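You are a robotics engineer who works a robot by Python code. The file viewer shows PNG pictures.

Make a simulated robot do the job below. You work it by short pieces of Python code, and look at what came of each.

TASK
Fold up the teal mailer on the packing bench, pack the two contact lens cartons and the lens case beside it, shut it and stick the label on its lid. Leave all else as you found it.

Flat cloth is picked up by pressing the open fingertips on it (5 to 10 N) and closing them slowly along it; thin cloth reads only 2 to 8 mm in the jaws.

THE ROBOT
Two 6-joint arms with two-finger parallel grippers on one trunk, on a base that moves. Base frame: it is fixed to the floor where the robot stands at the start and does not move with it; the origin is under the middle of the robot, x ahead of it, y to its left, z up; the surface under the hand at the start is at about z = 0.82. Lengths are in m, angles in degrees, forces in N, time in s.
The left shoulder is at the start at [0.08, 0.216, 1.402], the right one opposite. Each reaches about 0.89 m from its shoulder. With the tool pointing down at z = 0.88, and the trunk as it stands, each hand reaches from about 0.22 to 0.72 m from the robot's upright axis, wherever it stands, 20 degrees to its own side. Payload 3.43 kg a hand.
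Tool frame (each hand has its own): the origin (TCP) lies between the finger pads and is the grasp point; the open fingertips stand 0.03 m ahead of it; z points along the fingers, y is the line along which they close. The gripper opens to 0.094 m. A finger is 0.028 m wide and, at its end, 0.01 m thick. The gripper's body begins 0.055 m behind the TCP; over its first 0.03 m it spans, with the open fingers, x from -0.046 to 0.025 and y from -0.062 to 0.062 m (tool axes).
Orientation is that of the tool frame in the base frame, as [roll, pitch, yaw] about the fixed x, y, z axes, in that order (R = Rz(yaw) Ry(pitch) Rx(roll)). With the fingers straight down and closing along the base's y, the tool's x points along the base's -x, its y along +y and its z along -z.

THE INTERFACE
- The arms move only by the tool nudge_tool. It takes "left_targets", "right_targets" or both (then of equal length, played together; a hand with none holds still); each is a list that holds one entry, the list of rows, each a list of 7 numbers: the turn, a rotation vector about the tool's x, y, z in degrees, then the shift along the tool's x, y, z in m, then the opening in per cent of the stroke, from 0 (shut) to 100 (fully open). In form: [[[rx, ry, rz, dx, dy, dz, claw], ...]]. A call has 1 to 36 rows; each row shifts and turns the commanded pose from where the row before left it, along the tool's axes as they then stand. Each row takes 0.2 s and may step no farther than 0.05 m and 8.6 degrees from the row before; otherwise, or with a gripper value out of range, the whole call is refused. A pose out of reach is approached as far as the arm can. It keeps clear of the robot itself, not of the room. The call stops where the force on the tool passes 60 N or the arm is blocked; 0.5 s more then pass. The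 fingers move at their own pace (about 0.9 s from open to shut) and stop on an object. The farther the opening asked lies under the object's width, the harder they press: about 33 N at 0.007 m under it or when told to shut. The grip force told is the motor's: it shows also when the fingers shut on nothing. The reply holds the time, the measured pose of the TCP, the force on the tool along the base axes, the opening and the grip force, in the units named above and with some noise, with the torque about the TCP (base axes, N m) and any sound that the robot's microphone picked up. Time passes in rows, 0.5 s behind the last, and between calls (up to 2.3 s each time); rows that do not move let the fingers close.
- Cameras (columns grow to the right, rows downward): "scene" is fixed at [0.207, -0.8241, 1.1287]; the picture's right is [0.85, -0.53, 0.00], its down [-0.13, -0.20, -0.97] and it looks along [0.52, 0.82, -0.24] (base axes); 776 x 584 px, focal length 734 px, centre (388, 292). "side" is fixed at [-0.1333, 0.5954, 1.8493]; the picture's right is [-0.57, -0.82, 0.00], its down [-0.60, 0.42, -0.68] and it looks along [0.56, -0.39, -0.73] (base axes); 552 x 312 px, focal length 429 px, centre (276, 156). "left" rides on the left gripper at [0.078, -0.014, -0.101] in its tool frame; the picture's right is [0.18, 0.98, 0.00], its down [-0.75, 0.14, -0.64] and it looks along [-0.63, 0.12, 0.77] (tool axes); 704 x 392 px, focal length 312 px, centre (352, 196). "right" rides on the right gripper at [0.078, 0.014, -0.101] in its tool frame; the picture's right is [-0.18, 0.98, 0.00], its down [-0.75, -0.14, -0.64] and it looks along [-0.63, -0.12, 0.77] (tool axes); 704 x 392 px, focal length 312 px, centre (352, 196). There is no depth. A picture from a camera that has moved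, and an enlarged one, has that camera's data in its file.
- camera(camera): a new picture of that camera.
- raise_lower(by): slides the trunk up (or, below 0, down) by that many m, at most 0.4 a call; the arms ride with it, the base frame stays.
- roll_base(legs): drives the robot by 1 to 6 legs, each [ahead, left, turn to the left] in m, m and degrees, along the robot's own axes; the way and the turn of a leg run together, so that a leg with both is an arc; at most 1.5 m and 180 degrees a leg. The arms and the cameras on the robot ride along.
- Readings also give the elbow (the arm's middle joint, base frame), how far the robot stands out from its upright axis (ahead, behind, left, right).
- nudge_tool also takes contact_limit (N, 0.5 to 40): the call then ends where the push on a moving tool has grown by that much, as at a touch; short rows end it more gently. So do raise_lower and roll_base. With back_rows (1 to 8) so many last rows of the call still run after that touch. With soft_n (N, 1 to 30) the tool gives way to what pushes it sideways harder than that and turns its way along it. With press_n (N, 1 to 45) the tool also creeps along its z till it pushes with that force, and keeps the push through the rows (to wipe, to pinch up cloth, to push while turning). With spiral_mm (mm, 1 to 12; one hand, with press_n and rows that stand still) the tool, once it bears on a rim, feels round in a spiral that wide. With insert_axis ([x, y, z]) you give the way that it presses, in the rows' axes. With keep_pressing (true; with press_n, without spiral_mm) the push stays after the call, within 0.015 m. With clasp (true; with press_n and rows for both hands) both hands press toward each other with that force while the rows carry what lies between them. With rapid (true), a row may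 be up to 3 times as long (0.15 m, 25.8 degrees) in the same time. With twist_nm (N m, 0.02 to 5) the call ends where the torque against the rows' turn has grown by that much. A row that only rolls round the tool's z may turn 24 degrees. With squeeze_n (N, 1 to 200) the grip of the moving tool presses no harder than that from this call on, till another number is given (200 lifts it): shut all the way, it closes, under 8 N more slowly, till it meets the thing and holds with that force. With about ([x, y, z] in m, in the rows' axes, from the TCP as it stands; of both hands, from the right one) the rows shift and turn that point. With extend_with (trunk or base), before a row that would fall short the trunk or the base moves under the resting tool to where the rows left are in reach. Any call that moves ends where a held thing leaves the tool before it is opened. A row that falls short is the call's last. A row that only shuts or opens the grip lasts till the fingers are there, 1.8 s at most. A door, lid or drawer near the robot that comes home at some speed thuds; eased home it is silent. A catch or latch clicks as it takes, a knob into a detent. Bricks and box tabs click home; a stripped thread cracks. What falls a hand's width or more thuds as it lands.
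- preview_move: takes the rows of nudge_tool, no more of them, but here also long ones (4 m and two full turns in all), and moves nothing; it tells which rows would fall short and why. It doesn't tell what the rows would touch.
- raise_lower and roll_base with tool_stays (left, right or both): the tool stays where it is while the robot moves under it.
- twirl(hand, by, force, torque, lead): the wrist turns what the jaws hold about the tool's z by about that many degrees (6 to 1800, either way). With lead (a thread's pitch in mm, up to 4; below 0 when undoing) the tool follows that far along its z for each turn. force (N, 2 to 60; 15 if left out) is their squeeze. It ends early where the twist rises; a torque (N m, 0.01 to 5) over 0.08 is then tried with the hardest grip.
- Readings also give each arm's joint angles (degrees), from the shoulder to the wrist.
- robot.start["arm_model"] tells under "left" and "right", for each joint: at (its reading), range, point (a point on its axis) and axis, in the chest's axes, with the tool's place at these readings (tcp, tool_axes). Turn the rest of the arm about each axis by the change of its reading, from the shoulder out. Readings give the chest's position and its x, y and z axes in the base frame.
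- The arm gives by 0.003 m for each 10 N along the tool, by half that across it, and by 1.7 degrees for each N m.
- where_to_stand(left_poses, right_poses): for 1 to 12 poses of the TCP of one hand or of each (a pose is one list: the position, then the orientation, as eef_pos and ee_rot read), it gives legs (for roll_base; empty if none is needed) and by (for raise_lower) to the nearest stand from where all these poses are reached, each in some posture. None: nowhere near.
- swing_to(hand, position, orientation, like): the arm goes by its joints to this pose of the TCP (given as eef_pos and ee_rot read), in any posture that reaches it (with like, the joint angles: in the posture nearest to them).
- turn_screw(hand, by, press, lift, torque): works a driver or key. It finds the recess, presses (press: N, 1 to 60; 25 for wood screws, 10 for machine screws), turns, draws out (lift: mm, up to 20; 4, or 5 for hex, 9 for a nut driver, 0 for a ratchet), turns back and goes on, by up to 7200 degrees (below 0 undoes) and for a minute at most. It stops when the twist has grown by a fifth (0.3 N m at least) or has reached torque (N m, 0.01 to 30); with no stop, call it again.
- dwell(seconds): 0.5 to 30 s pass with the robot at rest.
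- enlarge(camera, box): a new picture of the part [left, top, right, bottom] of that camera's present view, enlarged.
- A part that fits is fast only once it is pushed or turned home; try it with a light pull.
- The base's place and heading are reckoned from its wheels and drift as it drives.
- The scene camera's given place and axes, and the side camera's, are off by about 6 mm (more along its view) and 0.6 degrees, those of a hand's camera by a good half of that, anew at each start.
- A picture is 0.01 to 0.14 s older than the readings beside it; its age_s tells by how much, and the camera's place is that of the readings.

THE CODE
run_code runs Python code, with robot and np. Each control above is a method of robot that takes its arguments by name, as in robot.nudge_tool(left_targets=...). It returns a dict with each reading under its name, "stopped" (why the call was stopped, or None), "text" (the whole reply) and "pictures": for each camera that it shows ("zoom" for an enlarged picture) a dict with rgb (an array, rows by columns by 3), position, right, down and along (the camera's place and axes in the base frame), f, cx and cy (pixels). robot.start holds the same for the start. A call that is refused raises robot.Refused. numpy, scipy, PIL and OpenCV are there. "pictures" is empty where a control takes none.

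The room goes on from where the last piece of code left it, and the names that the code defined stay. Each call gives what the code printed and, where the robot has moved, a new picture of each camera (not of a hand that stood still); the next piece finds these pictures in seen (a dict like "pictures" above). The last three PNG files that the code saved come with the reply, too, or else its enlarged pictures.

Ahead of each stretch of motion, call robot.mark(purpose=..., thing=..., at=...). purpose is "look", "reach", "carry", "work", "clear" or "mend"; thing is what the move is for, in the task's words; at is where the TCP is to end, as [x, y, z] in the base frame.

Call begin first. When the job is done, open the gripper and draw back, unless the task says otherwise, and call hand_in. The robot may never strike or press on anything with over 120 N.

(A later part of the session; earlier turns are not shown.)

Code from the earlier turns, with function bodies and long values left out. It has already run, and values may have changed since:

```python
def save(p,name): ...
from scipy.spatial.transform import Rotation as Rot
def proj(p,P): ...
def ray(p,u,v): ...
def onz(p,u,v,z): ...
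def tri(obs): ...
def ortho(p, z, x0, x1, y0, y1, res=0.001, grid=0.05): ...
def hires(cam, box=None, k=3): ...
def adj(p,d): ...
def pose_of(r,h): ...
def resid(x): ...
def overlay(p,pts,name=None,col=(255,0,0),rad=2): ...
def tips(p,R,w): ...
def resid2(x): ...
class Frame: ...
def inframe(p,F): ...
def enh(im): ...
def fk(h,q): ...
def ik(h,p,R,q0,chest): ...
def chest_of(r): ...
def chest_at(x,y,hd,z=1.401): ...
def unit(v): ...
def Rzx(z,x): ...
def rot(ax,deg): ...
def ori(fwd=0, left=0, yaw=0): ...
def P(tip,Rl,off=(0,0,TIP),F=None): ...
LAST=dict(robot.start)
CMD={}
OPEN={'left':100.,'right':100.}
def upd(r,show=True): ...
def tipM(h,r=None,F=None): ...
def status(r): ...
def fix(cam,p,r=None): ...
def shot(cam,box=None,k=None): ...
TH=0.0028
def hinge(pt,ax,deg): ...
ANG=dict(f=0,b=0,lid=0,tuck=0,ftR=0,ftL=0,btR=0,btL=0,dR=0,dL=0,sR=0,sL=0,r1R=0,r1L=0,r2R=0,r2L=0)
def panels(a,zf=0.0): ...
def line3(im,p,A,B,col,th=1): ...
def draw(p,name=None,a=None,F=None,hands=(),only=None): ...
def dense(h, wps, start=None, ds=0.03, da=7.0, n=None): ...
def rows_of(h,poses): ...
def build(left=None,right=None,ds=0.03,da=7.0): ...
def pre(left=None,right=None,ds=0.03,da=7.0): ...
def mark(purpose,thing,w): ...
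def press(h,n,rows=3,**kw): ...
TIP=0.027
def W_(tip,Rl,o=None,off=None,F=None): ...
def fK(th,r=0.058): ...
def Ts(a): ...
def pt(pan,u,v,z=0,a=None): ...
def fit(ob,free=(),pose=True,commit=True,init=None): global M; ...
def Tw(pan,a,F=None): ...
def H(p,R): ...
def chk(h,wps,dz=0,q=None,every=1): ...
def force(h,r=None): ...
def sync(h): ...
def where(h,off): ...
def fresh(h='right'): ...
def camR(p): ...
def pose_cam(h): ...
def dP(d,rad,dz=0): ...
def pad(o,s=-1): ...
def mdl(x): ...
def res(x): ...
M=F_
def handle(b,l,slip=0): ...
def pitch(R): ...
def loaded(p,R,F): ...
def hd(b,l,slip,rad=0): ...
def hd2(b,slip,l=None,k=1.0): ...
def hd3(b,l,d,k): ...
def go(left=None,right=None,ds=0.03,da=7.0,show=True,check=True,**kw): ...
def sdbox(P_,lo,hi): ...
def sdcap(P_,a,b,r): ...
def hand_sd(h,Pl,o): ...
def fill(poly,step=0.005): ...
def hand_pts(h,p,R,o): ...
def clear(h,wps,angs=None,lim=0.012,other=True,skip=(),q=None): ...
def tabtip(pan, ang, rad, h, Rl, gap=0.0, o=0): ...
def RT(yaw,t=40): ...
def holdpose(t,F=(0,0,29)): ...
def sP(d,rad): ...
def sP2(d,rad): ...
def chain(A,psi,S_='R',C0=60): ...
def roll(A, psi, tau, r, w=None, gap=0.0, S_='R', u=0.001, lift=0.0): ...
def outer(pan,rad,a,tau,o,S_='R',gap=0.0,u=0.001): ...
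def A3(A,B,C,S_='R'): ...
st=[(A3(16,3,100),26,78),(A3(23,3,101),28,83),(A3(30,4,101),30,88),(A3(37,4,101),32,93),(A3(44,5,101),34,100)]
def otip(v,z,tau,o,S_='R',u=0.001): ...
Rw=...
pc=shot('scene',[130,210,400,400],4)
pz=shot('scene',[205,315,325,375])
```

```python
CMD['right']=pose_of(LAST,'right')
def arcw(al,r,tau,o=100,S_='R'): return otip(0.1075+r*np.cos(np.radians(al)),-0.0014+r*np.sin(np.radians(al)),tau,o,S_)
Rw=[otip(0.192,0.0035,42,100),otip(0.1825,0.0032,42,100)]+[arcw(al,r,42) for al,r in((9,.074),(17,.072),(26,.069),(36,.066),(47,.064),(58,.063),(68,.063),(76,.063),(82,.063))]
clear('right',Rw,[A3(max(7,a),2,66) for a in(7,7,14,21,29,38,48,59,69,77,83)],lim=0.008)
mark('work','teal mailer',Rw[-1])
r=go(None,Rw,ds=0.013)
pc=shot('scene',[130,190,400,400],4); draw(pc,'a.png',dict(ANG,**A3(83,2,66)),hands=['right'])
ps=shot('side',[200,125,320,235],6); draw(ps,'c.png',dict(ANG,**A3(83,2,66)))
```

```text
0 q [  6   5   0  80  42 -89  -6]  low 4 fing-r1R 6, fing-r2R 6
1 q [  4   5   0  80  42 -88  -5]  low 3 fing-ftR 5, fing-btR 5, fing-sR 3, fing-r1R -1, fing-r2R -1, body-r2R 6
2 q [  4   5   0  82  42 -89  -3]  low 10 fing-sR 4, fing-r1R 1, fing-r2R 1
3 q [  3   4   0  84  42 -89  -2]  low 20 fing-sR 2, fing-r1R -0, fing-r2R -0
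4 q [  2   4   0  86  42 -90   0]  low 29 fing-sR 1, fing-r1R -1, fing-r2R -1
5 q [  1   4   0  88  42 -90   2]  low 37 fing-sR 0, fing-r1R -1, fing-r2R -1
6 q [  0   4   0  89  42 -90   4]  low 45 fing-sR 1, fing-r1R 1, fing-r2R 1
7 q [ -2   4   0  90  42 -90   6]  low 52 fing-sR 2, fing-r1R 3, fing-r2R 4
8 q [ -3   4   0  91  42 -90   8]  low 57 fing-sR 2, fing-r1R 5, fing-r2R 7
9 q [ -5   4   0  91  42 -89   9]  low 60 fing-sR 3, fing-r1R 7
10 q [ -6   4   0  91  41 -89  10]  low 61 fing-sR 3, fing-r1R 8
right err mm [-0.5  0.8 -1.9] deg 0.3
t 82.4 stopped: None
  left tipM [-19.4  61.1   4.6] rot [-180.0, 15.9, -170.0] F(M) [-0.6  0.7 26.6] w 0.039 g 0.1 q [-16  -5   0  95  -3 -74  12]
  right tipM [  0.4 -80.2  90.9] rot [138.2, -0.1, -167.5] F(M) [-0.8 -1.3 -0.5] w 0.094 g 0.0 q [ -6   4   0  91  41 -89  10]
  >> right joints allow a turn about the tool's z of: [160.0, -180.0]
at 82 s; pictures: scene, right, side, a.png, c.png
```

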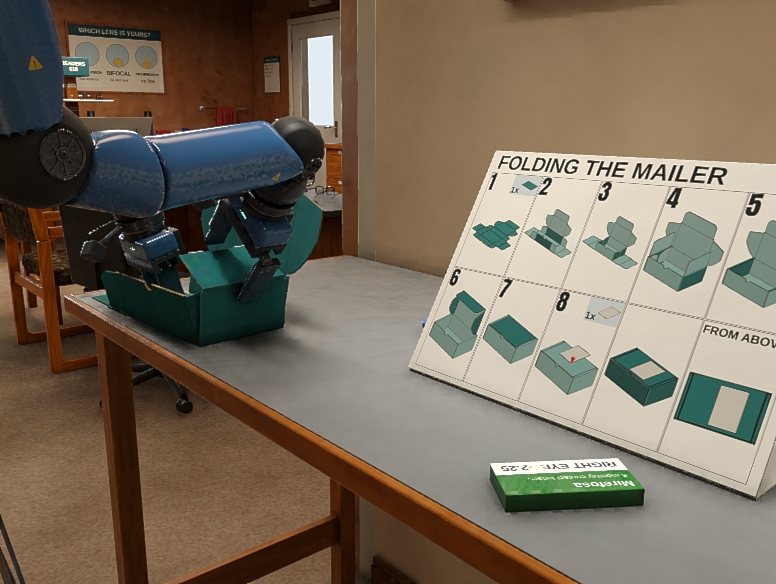

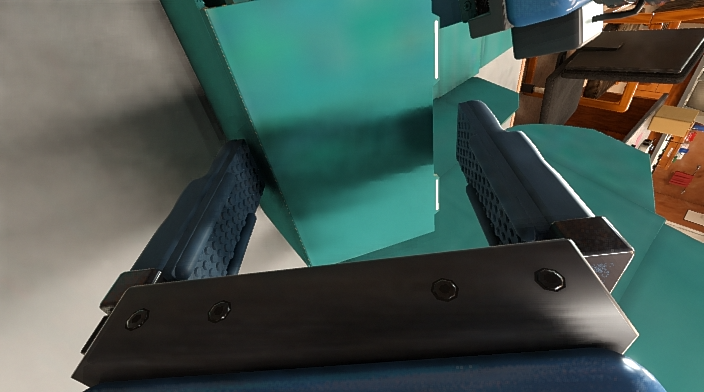

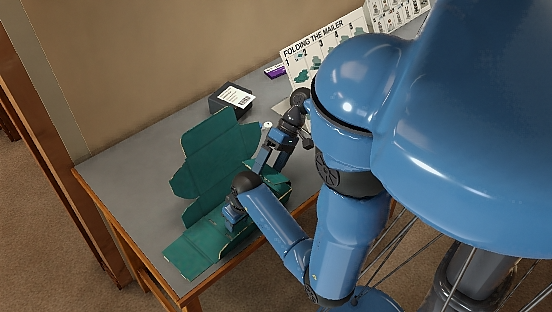

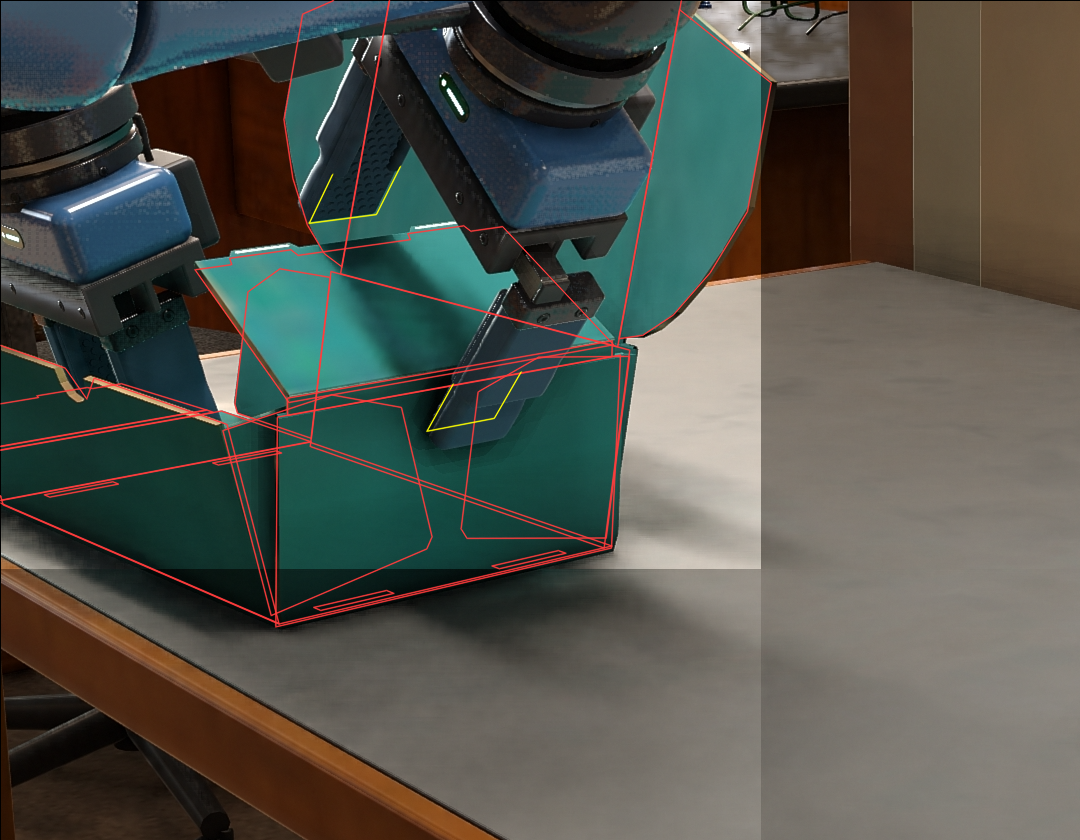

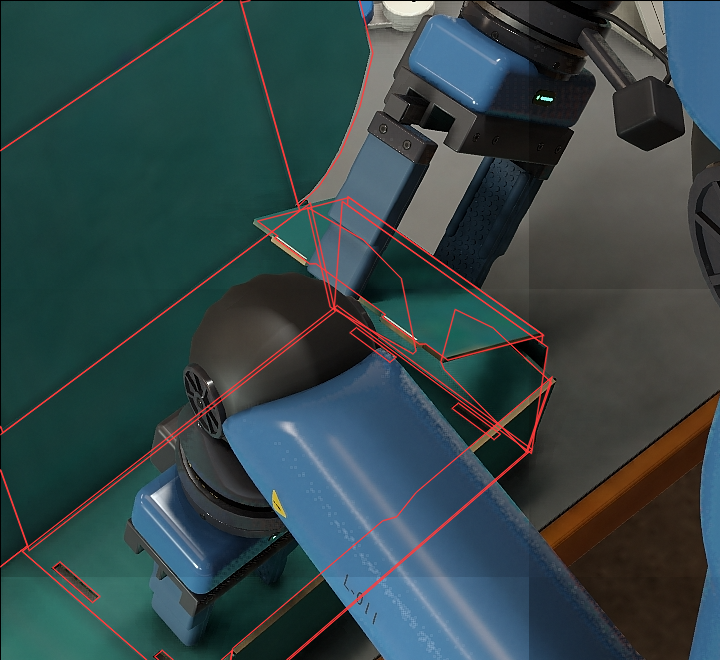

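```python
def chain(A,psi,S_='R'):
    bc=psi-A; B=np.interp(bc,[60,90,110,130,150,165,180],[2,3,10,28,52,72,90]); return A3(A,B,bc-B,S_)
w=arcw(87.5,0.063,42,100)
st=[(89,156,41,.056,None,0,.004),(89,164,36,.054,None,0,0),(89,174,30,.053,None,0,0),(89,185,24,.052,None,0,0),(89,196,18,.051,None,0,0),(89,206,14,.051,None,0,0),(89,216,10,.051,None,0,0)]
Q=[roll(A,psi,tau,r_,w_,gap,lift=l) for A,psi,tau,r_,w_,gap,l in st]
print([round(q[2],4) for q in Q])
o1=Q[0][0][2]
Rw=[w,arcw(87.8,0.063,42,(100+o1)/2),Q[0][0],Q[0][0]]+[q[0] for q in Q[1:]]
for x in Rw: print(np.round(M.l(x[0]+x[1]@np.array(pad(x[2])))*1000,1),np.round(M.l(x[0]+x[1]@np.array(pad(x[2],1)))*1000,1),round(x[2]))
clear('right',Rw[-2:],[q[1] for q in Q[-2:]],lim=0.01)
```

```text
[np.float64(0.0667), np.float64(0.0653), np.float64(0.0622), np.float64(0.0584), np.float64(0.0539), np.float64(0.0505), np.float64(0.0461)]
[   1.  -110.2   61.5] [  1.  -39.6 125.1] 100
[   1.  -109.9   61.6] [  1.  -49.8 115.6] 85
[   1.  -110.    64.1] [  1.  -59.7 107.8] 70
[   1.  -110.    64.1] [  1.  -59.7 107.8] 70
[   1.  -109.9   58. ] [  1.  -57.1  96.3] 68
[   1.  -109.9   55.9] [  1.  -56.1  87. ] 65
[   1.  -109.9   53.2] [  1.  -56.5  76.9] 61
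[   1.  -109.8   50.7] [  1.  -58.6  67.3] 56
[   1.  -109.7   46.6] [  1.  -60.8  58.8] 53
[   1.  -109.7   42.7] [  1.  -64.3  50.7] 48
0 q [-19   8   0  89  13 -92  22]  low 52 fing-ftR 2, fing-btR 5, fing-sR 2, fing-r1R 7, fing-r2R 1
1 q [-21   9   0  87   9 -92  24]  low 48 fing-ftR 1, fing-btR 5, fing-sR 1, fing-r1R 6, fing-r2R 1
at 82 s; pictures: none, as the robot has not moved
```

```python
def stepped(h,wps,k=2):
    # k rows per waypoint; the opening jumps in the first of them
    out=[]; p,R=CMD[h]
    for w in wps:
        rv=Rot.from_matrix(R.T@w[1]).as_rotvec()
        for j in range(1,k+1): out.append((p+(w[0]-p)*j/k,R@Rot.from_rotvec(rv*j/k).as_matrix(),w[2]))
        p,R=w[0],w[1]
    return out
def wo(w): return float(np.clip((w-0.001)/0.00094,0,100))
VO=0.1103
rows=[(42,.095,.0615),(42,.080,.0615),(41,.066,.063),(36,.060,.060),(30,.060,.057),(24,.056,.054),(18,.056,.050),(14,.051,.047),(10,.046,.043)]
Rw=stepped('right',[otip(VO,z,t,wo(w)) for t,w,z in rows])
mark('work','teal mailer',Rw[-1])
r=go(None,Rw,ds=0.03,da=8)
a=dict(ANG,**chain(89,216))
pc=shot('scene',[130,190,400,400],4); draw(pc,'a.png',a,hands=['right'])
ps=shot('side',[200,125,320,235],6); save(ps,'c.png')
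pr=shot('right',[100,0,604,300],2); save(pr,'b.png')
```

```text
right err mm [-0.2  0.3  0.2] deg 0.4
t 86.6 stopped: None
  left tipM [-19.3  61.2   4.6] rot [-180.0, 15.9, -170.0] F(M) [ 0.6 -1.3 25.6] w 0.039 g 0.0 q [-16  -5   0  95  -3 -74  12]
  right tipM [  0.8 -87.2  47.2] rot [169.6, 0.0, -167.8] F(M) [-1.   2.2  2.8] w 0.0458 g 0.7 q [-20   9   0  87  10 -92  24]
  >> right joints allow a turn about the tool's z of: [140.0, -190.0]
at 87 s; pictures: scene, right, side, a.png, c.png, b.png
```

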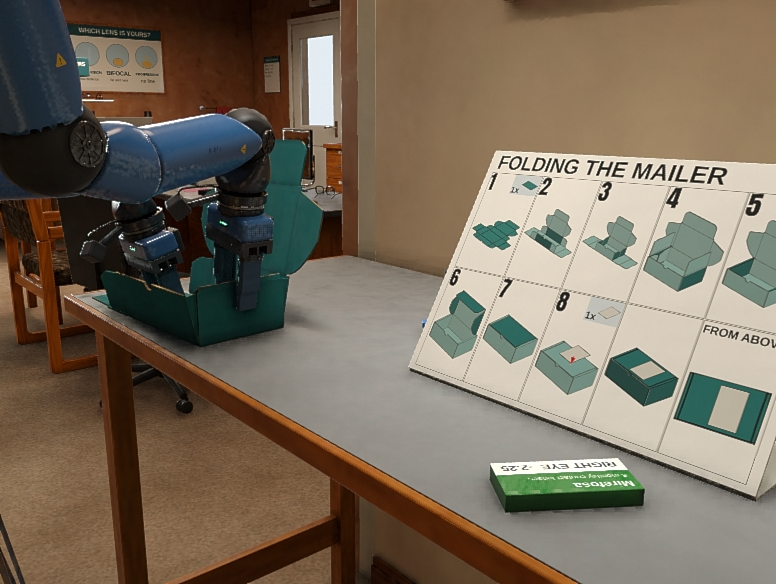

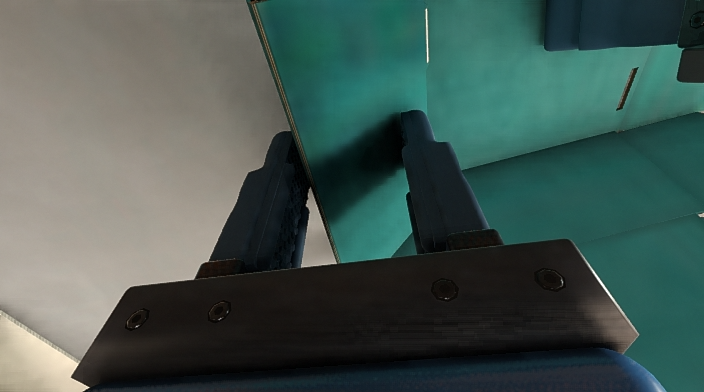

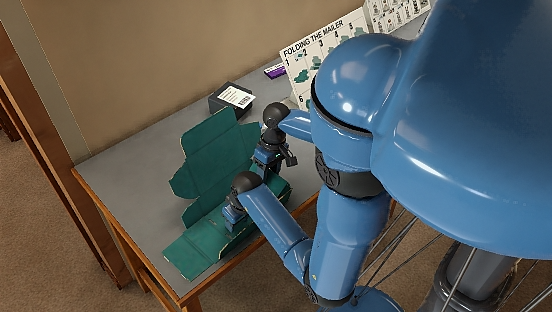

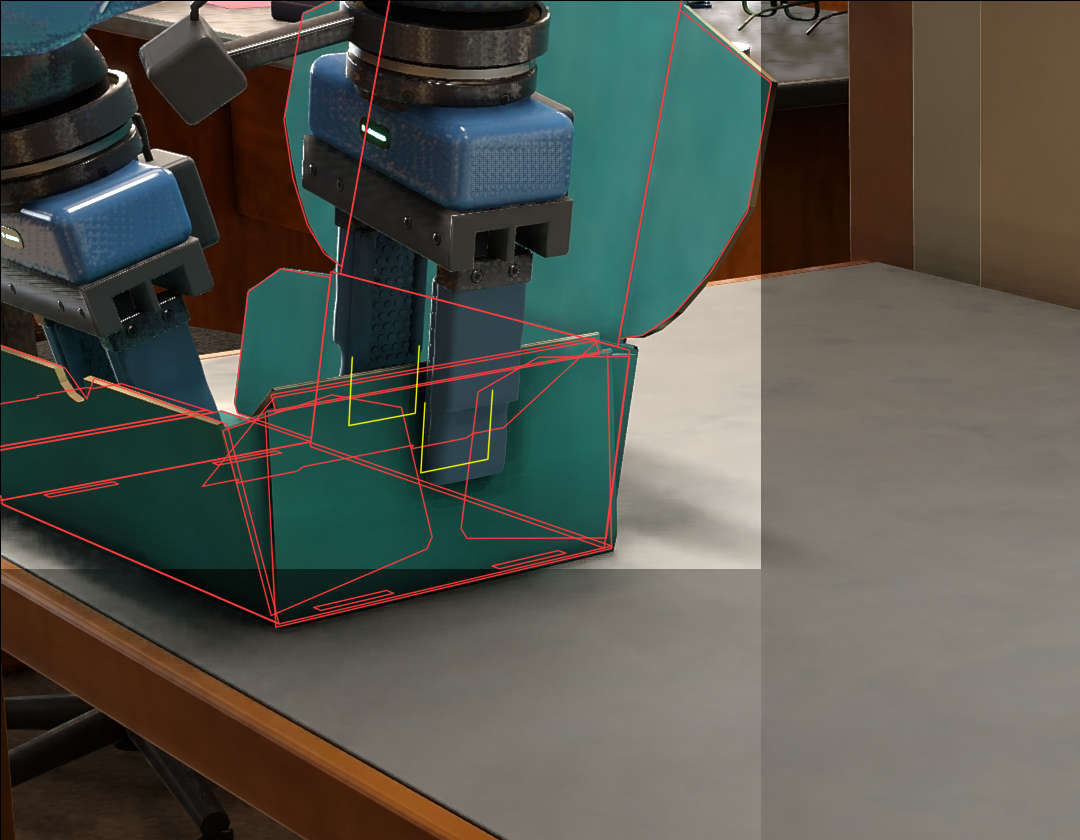

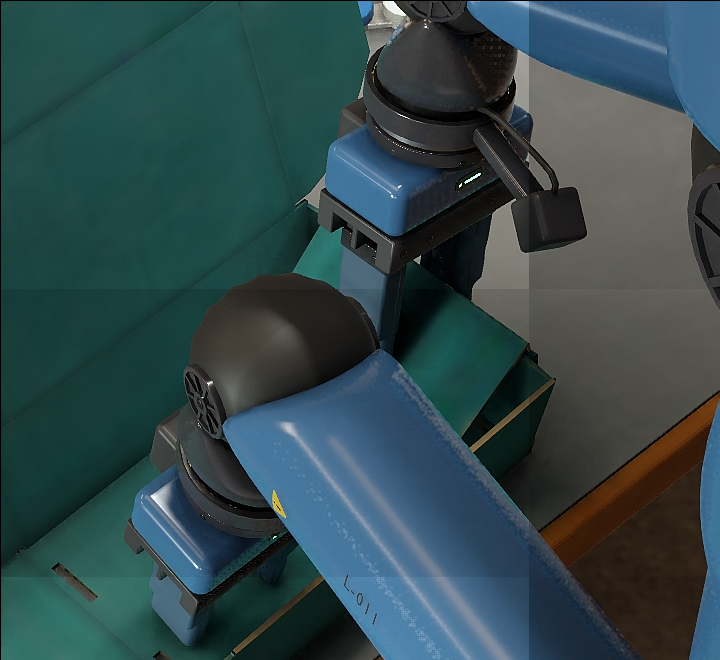

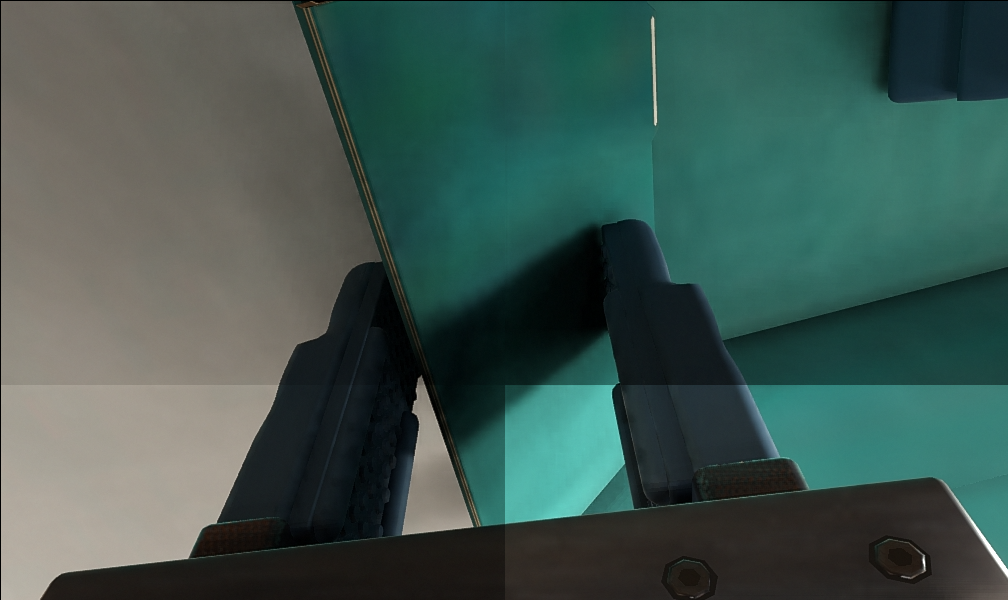

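```python
rows=[(7,.040,.037),(4.5,.034,.032),(3,.028,.029)]
Rw=stepped('right',[otip(VO,z,t,wo(w)) for t,w,z in rows])
mark('work','teal mailer',Rw[-1])
r=go(None,Rw,ds=0.03,da=8)
a=dict(ANG,**chain(89,245))
pc=shot('scene',[170,260,320,360],6); save(pc,'a.png')
ps=shot('side',[230,145,310,215]); save(ps,'c.png')
pr=shot('right',[100,0,604,300],2); save(pr,'b.png')
```

```text
right err mm [-0.5  6.3 13.7] deg 1.9
t 88.3 stopped: None
  left tipM [-19.4  61.2   4.7] rot [-179.9, 16.5, -169.8] F(M) [ 2.9 -3.7 25.2] w 0.039 g 0.0 q [-16  -5   0  94  -3 -74  12]
  right tipM [  0.7 -89.2  43.5] rot [175.1, 0.3, -167.6] F(M) [-4.3 12.4 27.8] w 0.0379 g 29.4 q [-23  10   0  85   4 -93  26]
  >> right joints allow a turn about the tool's z of: [140.0, -190.0]
at 89 s; pictures: scene, right, side, a.png, c.png, b.png
```

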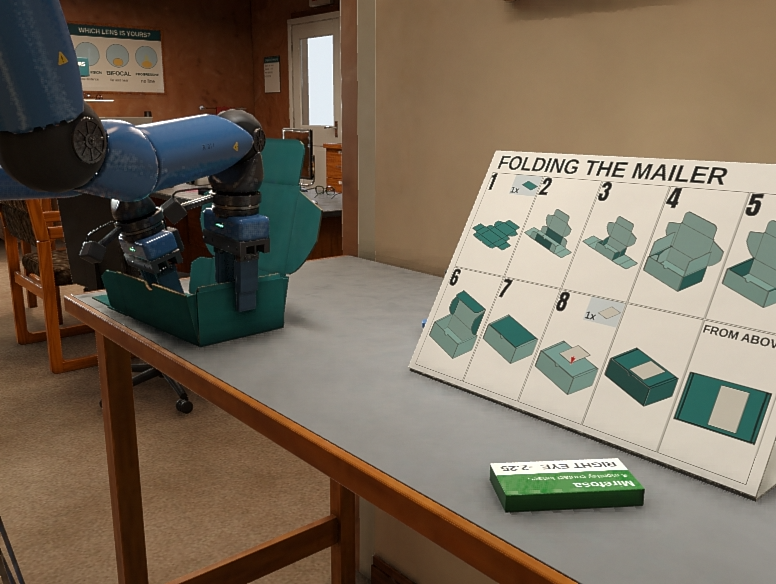

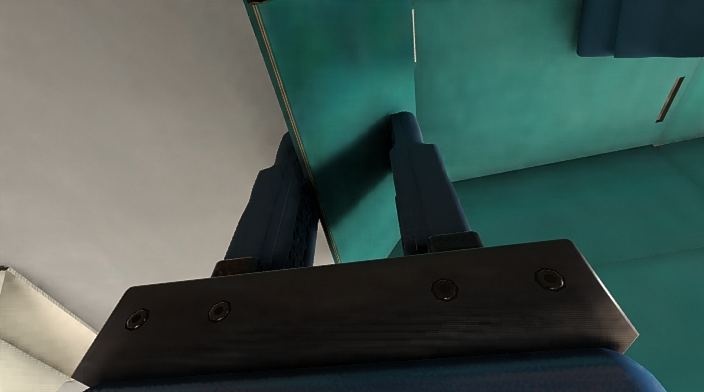

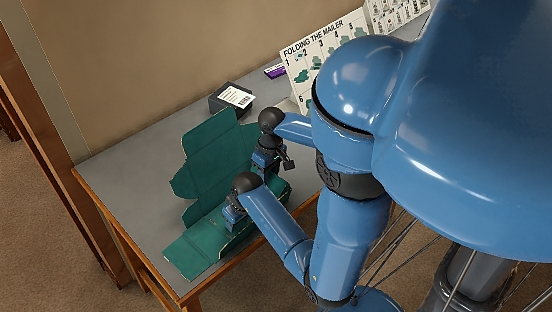

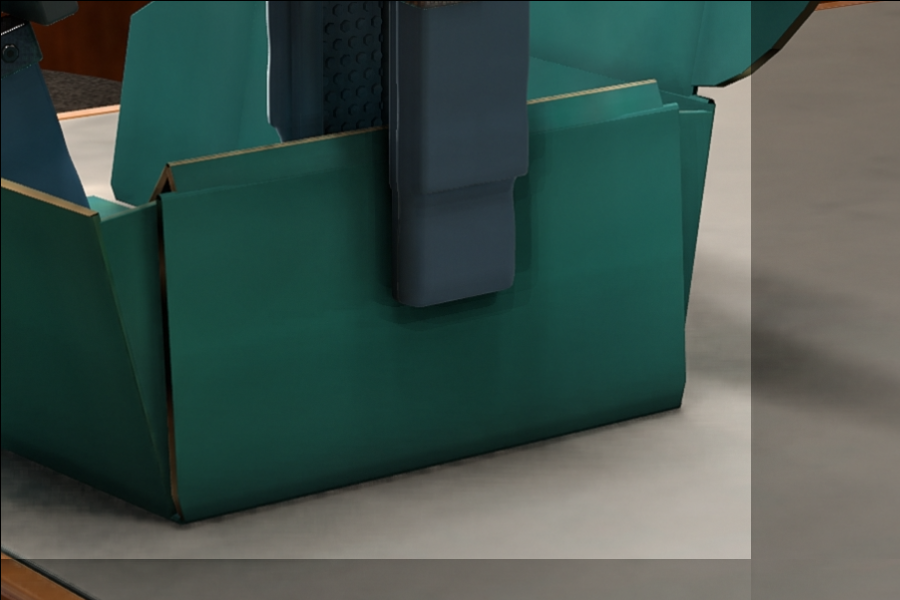

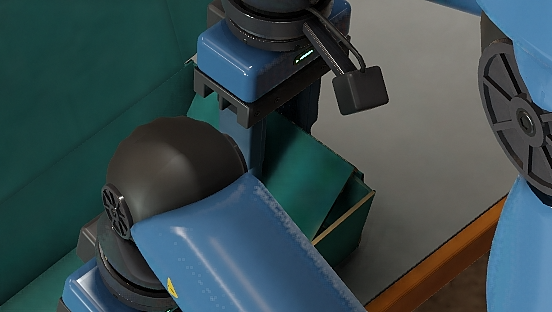

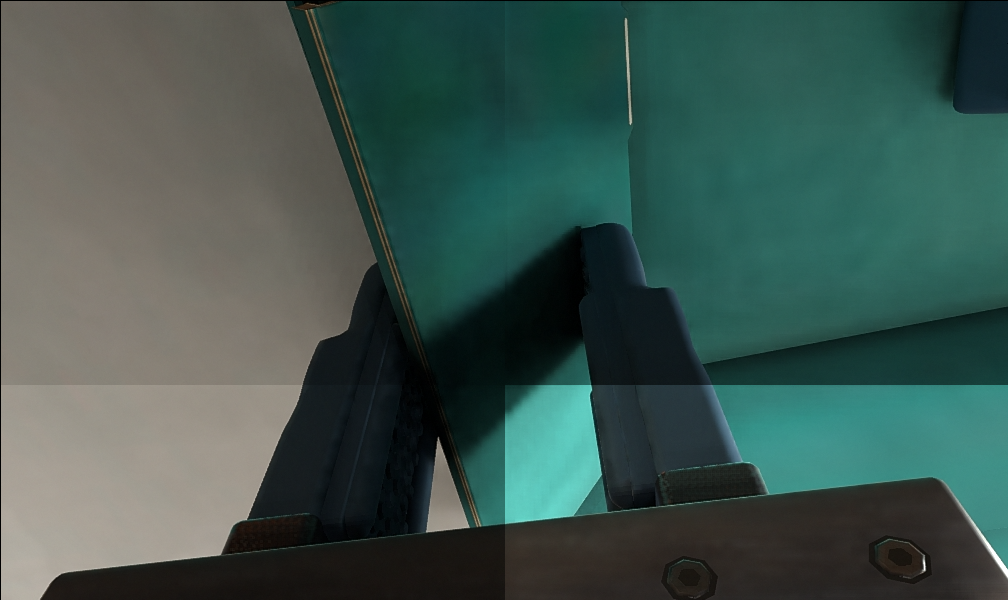

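```python
CMD['right']=(Rw[-1][0],Rw[-1][1])
w=otip(VO-0.003,0.0365,5,wo(0.036))
mark('mend','teal mailer',w)
r=go(None,[w,w,w],ds=0.005)
sync('left'); print(M.l(CMD['left'][0]+CMD['left'][1]@[0,0,TIP]))
def RTL(yaw,t=40): return ori(t,0,-yaw)
seq=[(0,100,0.010),(8,100,0),(22,99,0),(36,97,0),(50,94,0),(64,90,0),(78,85,0),(92,80,0),(106,75,0),(120,69,0),(135,63,0)]
p,R=pose_of(LAST,'left')
Lw0=[(p+[0,0,0.012],R,OPEN['left']),W_([-0.008,0.085,0.04],ori(12,-3,-8),20),W_([0.005,0.14,0.055],rot([1,0,0],-16)@ori(4,0,-38),0),W_([0.035,0.19,0.055],rot([1,0,0],-30)@ori(0,0,-70),0),W_([0.08,0.197,0.048],RTL(92,39),0),W_([0.098,0.18,0.036],RTL(100),0),tabtip('btL',0,0.047,0.03,RTL(100),0.010)]
Lw=[tabtip('btL',a,0.047,0.03,RTL(y,40-0.04*a),g) for a,y,g in seq[1:]]
ANG.update(chain(90,222))
clear('left',Lw0+Lw,[{}]*len(Lw0)+[{'btL':a} for a,y,g in seq[1:]]); pre(Lw0+Lw,None,da=8.3)
```

```text
right err mm [0.2 0.4 4.6] deg 0.4
t 90.5 stopped: None
  left tipM [-19.3  61.    4.6] rot [-179.9, 16.0, -169.9] F(M) [-0.1 -0.1 26.3] w 0.039 g 0.1 q [-16  -5   0  95  -3 -74  12]
  right tipM [  1.4 -88.8  42.7] rot [174.8, 0.4, -167.7] F(M) [1.7 0.1 8.5] w 0.0365 g 5.9 q [-23  10   0  85   5 -93  26]
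  >> right joints allow a turn about the tool's z of: [140.0, -190.0]
[-0.01770412  0.06100284 -0.0060413 ]
0 q [-16  -5   0  97  -3 -76  12]  low 20 
1 q [ -8  -2   0  98   3 -85  -2]  low 43 
2 q [  8   7   0  90  19 -97 -46]  low 57 
3 q [  18   18    0   71   28 -100  -89]  low 54 
4 q [  20   33    0   42   35  -93 -118]  low 46 
5 q [  17   49    0    8   34  -82 -132] IKFAIL 0.014 low 34 fing-btL 9
6 q [  15   48    0    8   35  -79 -132] IKFAIL 0.018 low 16 fing-btL 4
7 q [  16   47    0    8   35  -79 -132]  low 19 fing-btL -1
8 q [  22  124    0    2  116  -61 -172] IKFAIL 1.192 low 21 fing-btL 1
9 q [  26  124    0    2   64 -104 -172] IKFAIL 0.949 low 23 fing-btL 2
10 q [  26  124    0    2  119  -63 -172] IKFAIL 1.199 low 25 fing-btL 2
11 q [  28  124    0    2   64 -104 -172] IKFAIL 0.955 low 27 fing-btL 2
12 q [  26  124    0    2  119  -62 -172] IKFAIL 1.202 low 28 fing-btL 2, body-dL 12
13 q [  28  124    0    2   69 -108 -172] IKFAIL 0.974 low 28 fing-btL 1
14 q [  25  124    0    2  115  -57 -172] IKFAIL 1.200 low 28 fing-btL 1
15 q [  26  124    0    2   80 -113 -172] IKFAIL 1.015 low 28 fing-btL 1
16 q [  22  124    0    2  102  -51 -172] IKFAIL 1.182 low 27 fing-btL 1
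27 rows: left hand would fall short: row 16, 17 (row 16: the arm is stretched; short by 0.009 m and 2.0 degrees; another posture of the arm reaches the last pose; with extend_with the robot looks for a place from which the rows are in reach)
at 90 s; pictures: scene, side
```

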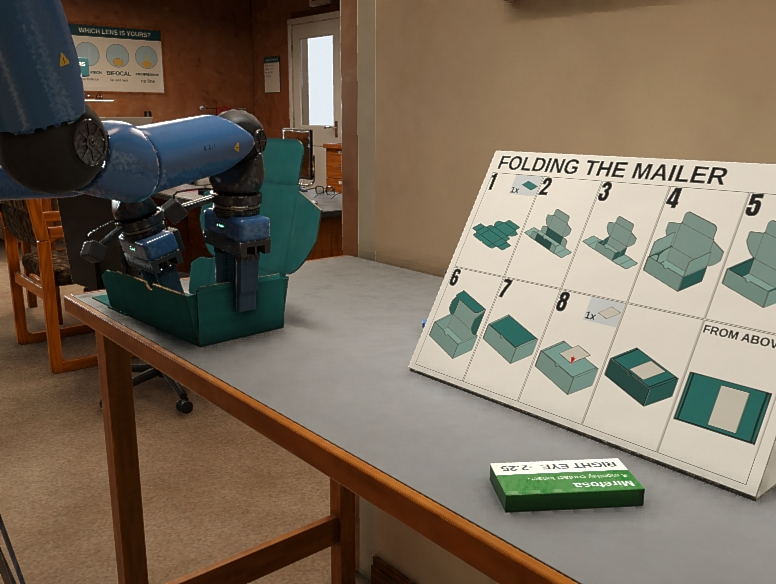

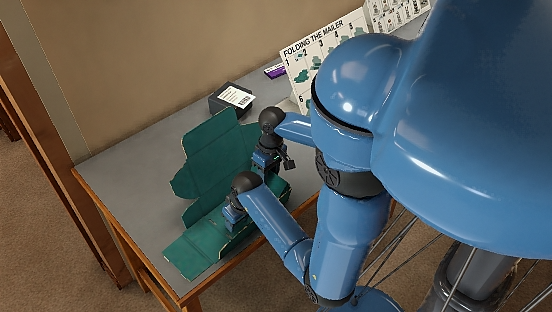

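```python
seq=[(0,91,0.008),(8,91,0),(22,91,0),(36,91,0),(50,90,0),(64,88,0),(78,84,0),(92,80,0),(106,75,0),(120,69,0),(135,63,0)]
Lw0=[(p+[0,0,0.012],R,OPEN['left']),W_([-0.008,0.085,0.04],ori(12,-3,-8),20),W_([0.005,0.14,0.055],rot([1,0,0],-14)@ori(4,0,-36),0),W_([0.035,0.19,0.058],rot([1,0,0],-27)@ori(0,0,-66),0),W_([0.078,0.195,0.056],RTL(84,34),0),W_([0.098,0.176,0.042],RTL(90,34),0),tabtip('btL',0,0.047,0.034,RTL(91,34),0.008)]
Lw=[tabtip('btL',a,0.047,0.034-0.00004*a,RTL(y,34+0.01*a),g) for a,y,g in seq[1:]]
clear('left',Lw0+Lw,[{}]*len(Lw0)+[{'btL':a} for a,y,g in seq[1:]]); pre(Lw0+Lw,None,da=8.3)
```

```text
0 q [-16  -5   0  97  -3 -76  12]  low 20 
1 q [ -8  -2   0  98   3 -85  -2]  low 43 
2 q [  7   6   0  91  17 -97 -43]  low 58 
3 q [  17   17    0   74   26 -100  -83]  low 58 
4 q [  19   25    0   59   33  -94 -106]  low 55 
5 q [  16   32    0   45   32  -89 -112]  low 41 fing-btL 9
6 q [  14   32    0   42   32  -86 -113]  low 25 fing-btL -0
7 q [  15   28    0   48   32  -89 -113]  low 25 fing-btL -2
8 q [  15   25    0   53   32  -91 -112]  low 26 fing-btL -2
9 q [  15   23    0   57   32  -92 -111]  low 28 fing-btL 2
10 q [  15   20    0   62   33  -93 -109]  low 29 fing-btL 2
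11 q [  14   17    0   66   33  -93 -106]  low 29 fing-btL 2, body-dL 12
12 q [  13   14    0   70   34  -91 -101]  low 29 fing-btL 2, body-dL 10
13 q [ 12  11   0  74  35 -89 -96]  low 29 fing-btL 1
14 q [ 11   8   0  78  35 -86 -91]  low 28 fing-btL 1
15 q [  9   5   0  82  35 -82 -84]  low 27 fing-btL 1
16 q [  7   3   0  84  34 -77 -77]  low 25 fing-btL 0
27 rows: every row is in reach
at 90 s; pictures: scene, side
```

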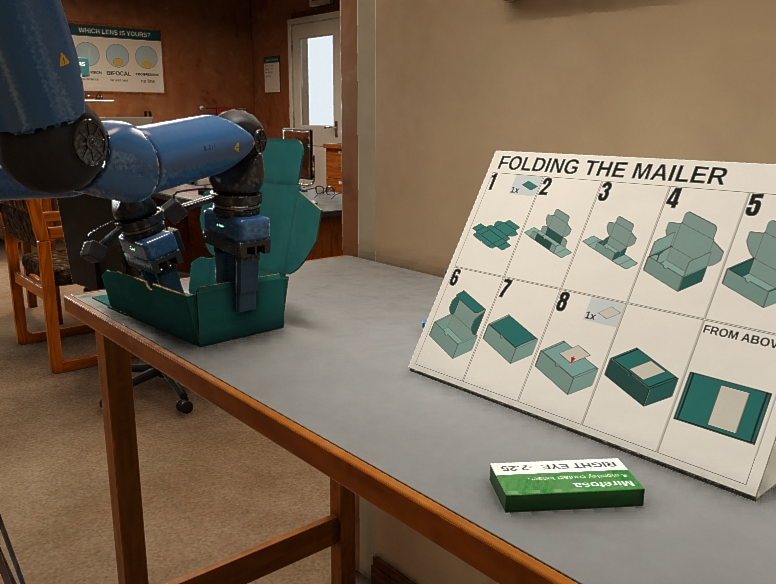

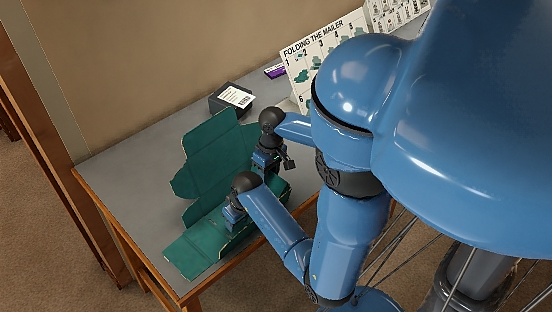

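```python
mark('reach','teal mailer',Lw0[-1])
r=go(Lw0,None,ds=0.03,da=8.3)
ps=shot('side',[140,105,320,290],5); draw(ps,'b.png',hands=['left'])
pc=shot('scene',[80,190,360,380],4); draw(pc,'a.png')
```

```text
left err mm [-1.9  4.2 -2. ] deg 0.6
t 94.3 stopped: None
  left tipM [ 91.7 162.5  23.4] rot [-179.3, 34.2, 101.5] F(M) [2.2 3.2 5.8] w 0.0001 g 25.5 q [  15   32    0   42   32  -87 -114]
  right tipM [  1.1 -90.7  38.2] rot [175.2, 0.1, -167.9] F(M) [ 0.1 -2.8  6. ] w 0.0358 g 2.9 q [-23  10   0  85   4 -93  26]
  >> left joints allow a turn about the tool's z of: [50.0, -280.0]
at 94 s; pictures: scene, left, side, b.png, a.png
```

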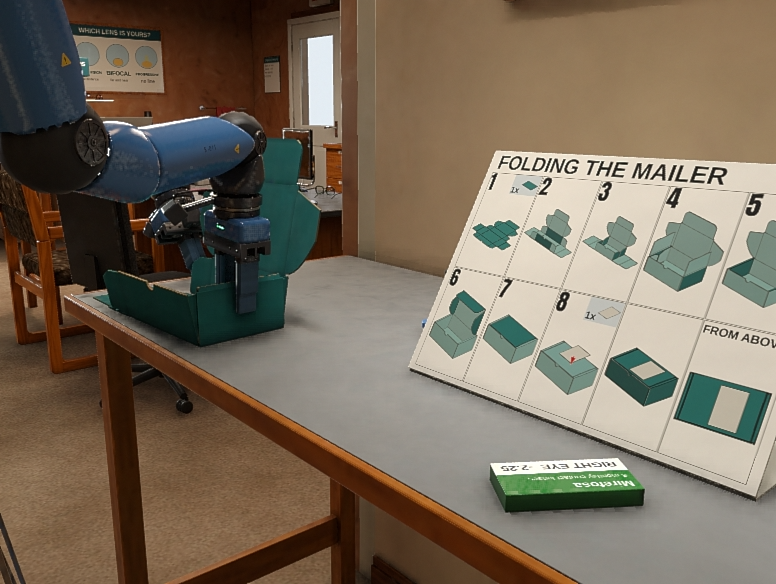

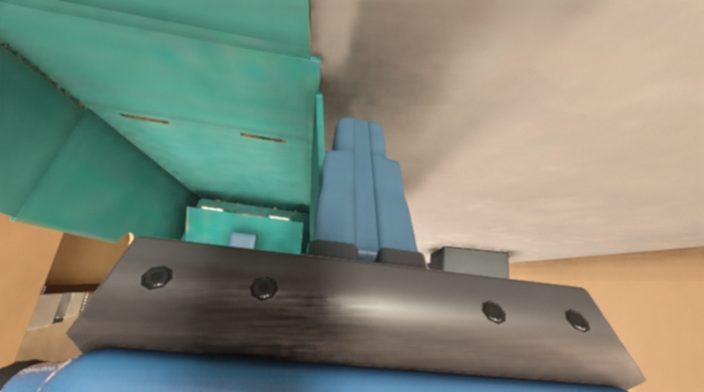

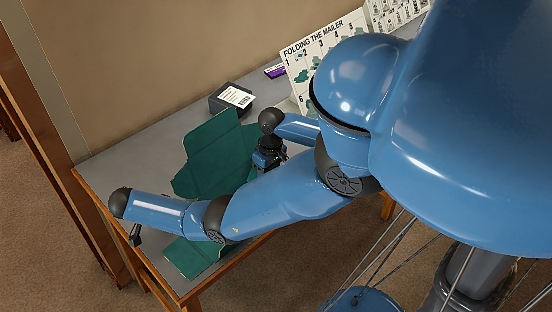

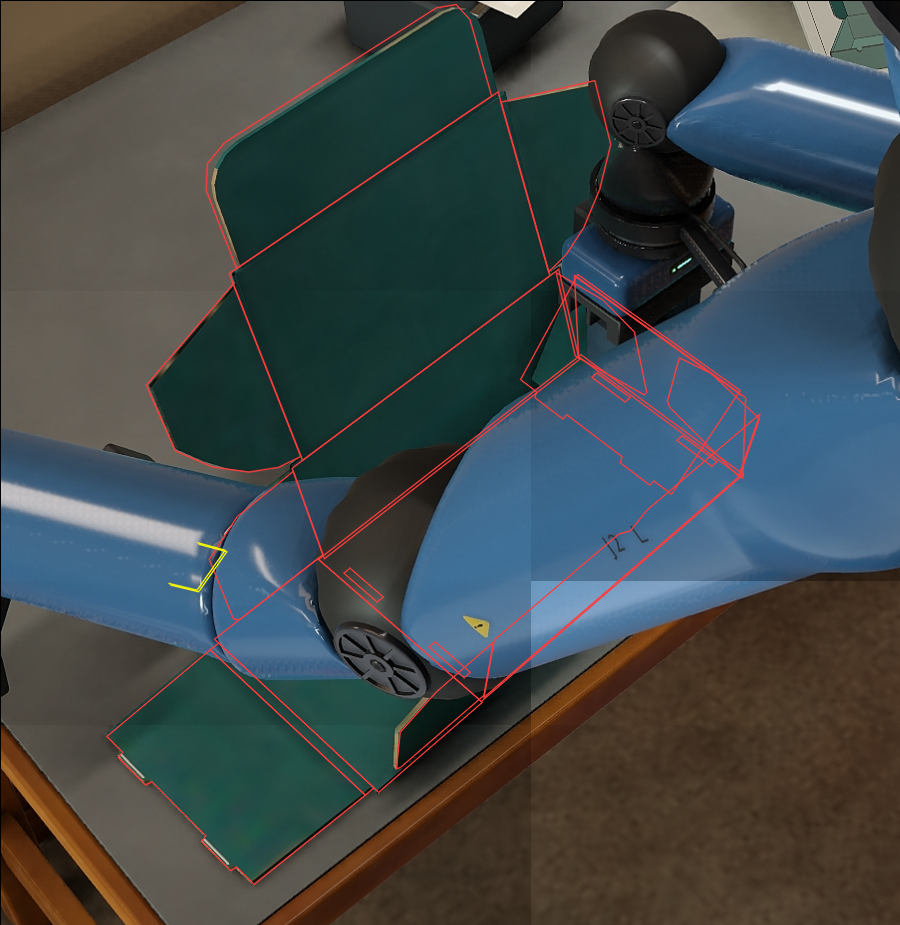

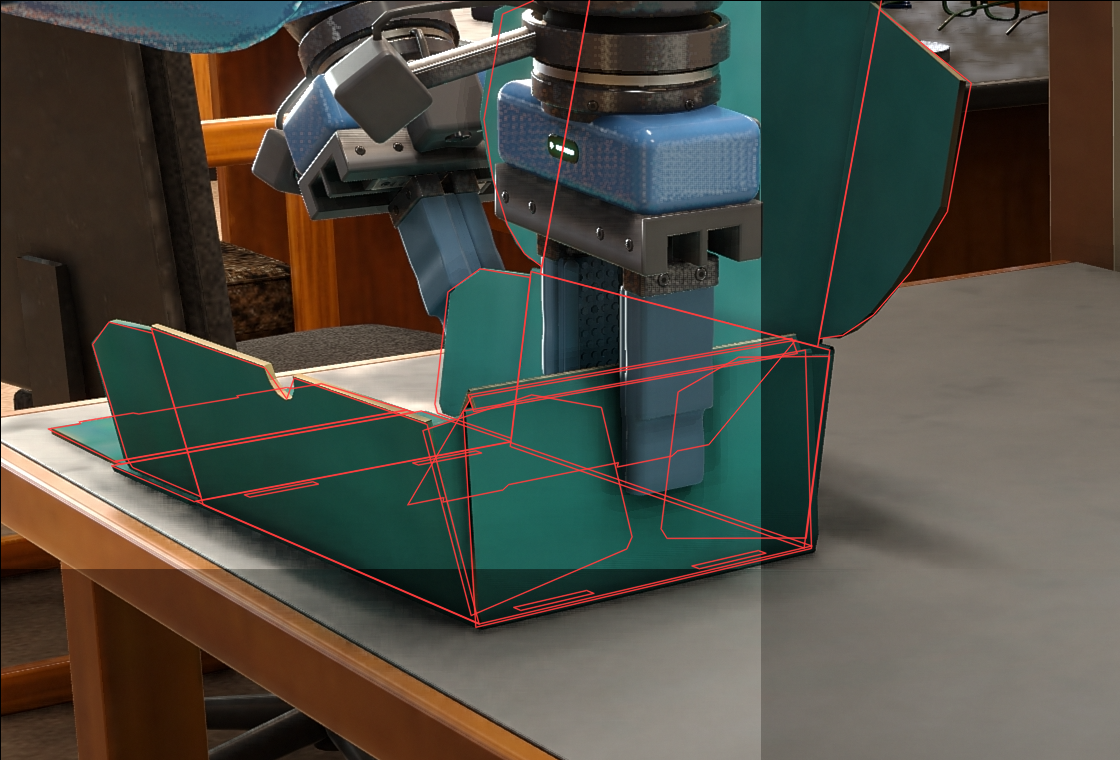

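```python
seq=[(0,96,0.011),(4,96,0),(20,96,0),(36,95,0),(50,93,0),(64,89,0),(78,85,0),(92,80,0),(106,75,0),(120,69,0),(137,62,0)]
Lw=[W_([0.099,0.166,0.029],RTL(93,34),0)]+[tabtip('btL',a,0.046,0.036-0.00006*a,RTL(y,33+0.02*a),g) for a,y,g in seq]
clear('left',Lw[:5],[{}]+[{'btL':a} for a,y,g in seq[:4]])
mark('work','teal mailer',Lw[-1])
r=go(Lw[:2],None,ds=0.016,da=8)
if np.linalg.norm(force('left'))<2:
    r=go(Lw[2:],None,ds=0.016,da=8)
    ps=shot('side',[140,105,320,290],5); draw(ps,'b.png',dict(ANG,btL=137))
    pc=shot('scene',[80,190,360,380],4); draw(pc,'a.png',dict(ANG,btL=137))
```

```text
0 q [  15   34    0   39   32  -87 -116]  low 28 fing-btL 7
1 q [  13   35    0   37   30  -86 -118]  low 25 fing-btL 4, body-dL 10
2 q [  14   31    0   45   30  -90 -116]  low 27 fing-btL -1
3 q [  14   28    0   50   31  -92 -116]  low 28 fing-btL -0
4 q [  14   24    0   56   31  -93 -114]  low 29 fing-btL 1
left err mm [-2.3  5.2 -2.3] deg 0.6
t 95.0 stopped: None
  left tipM [ 95.3 163.9  23.3] rot [-179.3, 33.2, 96.6] F(M) [1.1 5.7 3.4] w 0.0001 g 25.9 q [  14   35    0   36   30  -86 -118]
  right tipM [  1.1 -90.8  37.8] rot [175.3, 0.1, -167.9] F(M) [ 0.2 -2.6  7.1] w 0.0358 g 3.8 q [-23  10   0  85   4 -93  26]
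  >> left joints allow a turn about the tool's z of: [50.0, -290.0]
at 95 s; pictures: scene, left, side
```

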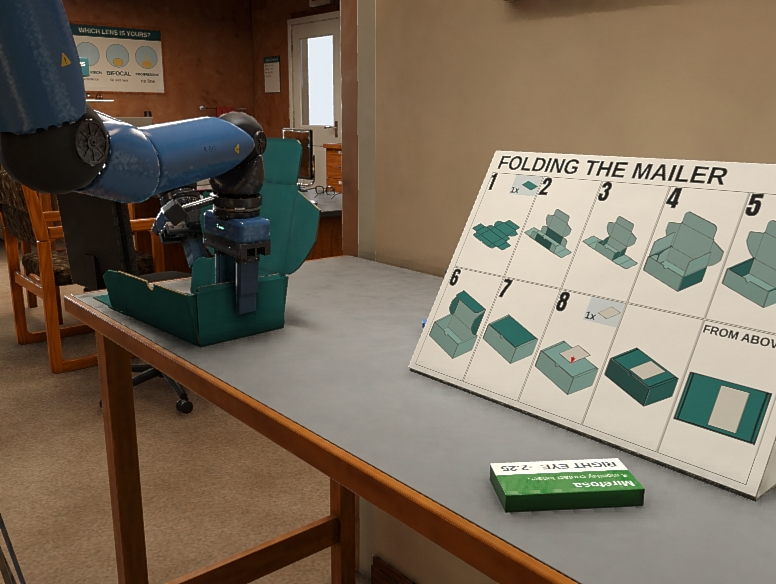

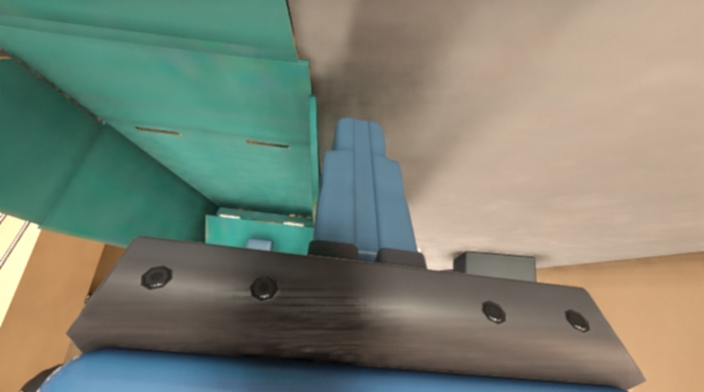

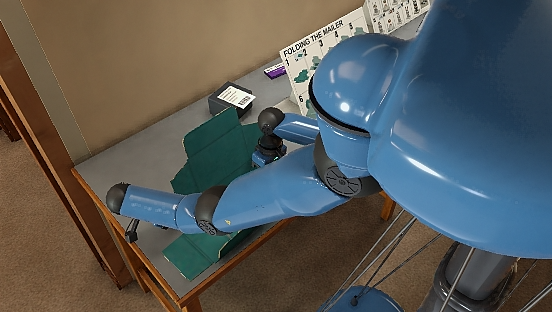

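```python
pc=shot('scene',[140,175,250,300]); draw(pc,'a.png')
pr=shot('right',[400,0,704,392]); save(pr,'b.png')
ps=shot('side',[110,150,230,260]); draw(ps,'c.png')
print(LAST['left_ft_torque'],LAST['left_wrist_force'])
F=force('left'); T=np.array(LAST['left_ft_torque']); p,R=pose_of(LAST,'left')
r0=np.cross(F,T)/(F@F); print('line of action, tool frame',R.T@r0,R.T@unit(F),'M',M.l(p+r0),unit(F)@M.R)
```

```text
[-0.08, 0.07, -0.08] [-0.1, 5.8, 3.4]
line of action, tool frame [-0.00960756 -0.01661721 -0.00518768] [ 0.41860165  0.04120456 -0.90723472] M [0.08008326 0.17515461 0.0556508 ] [0.13612731 0.8373464  0.52945289]
at 95 s; pictures: a.png, b.png, c.png
```

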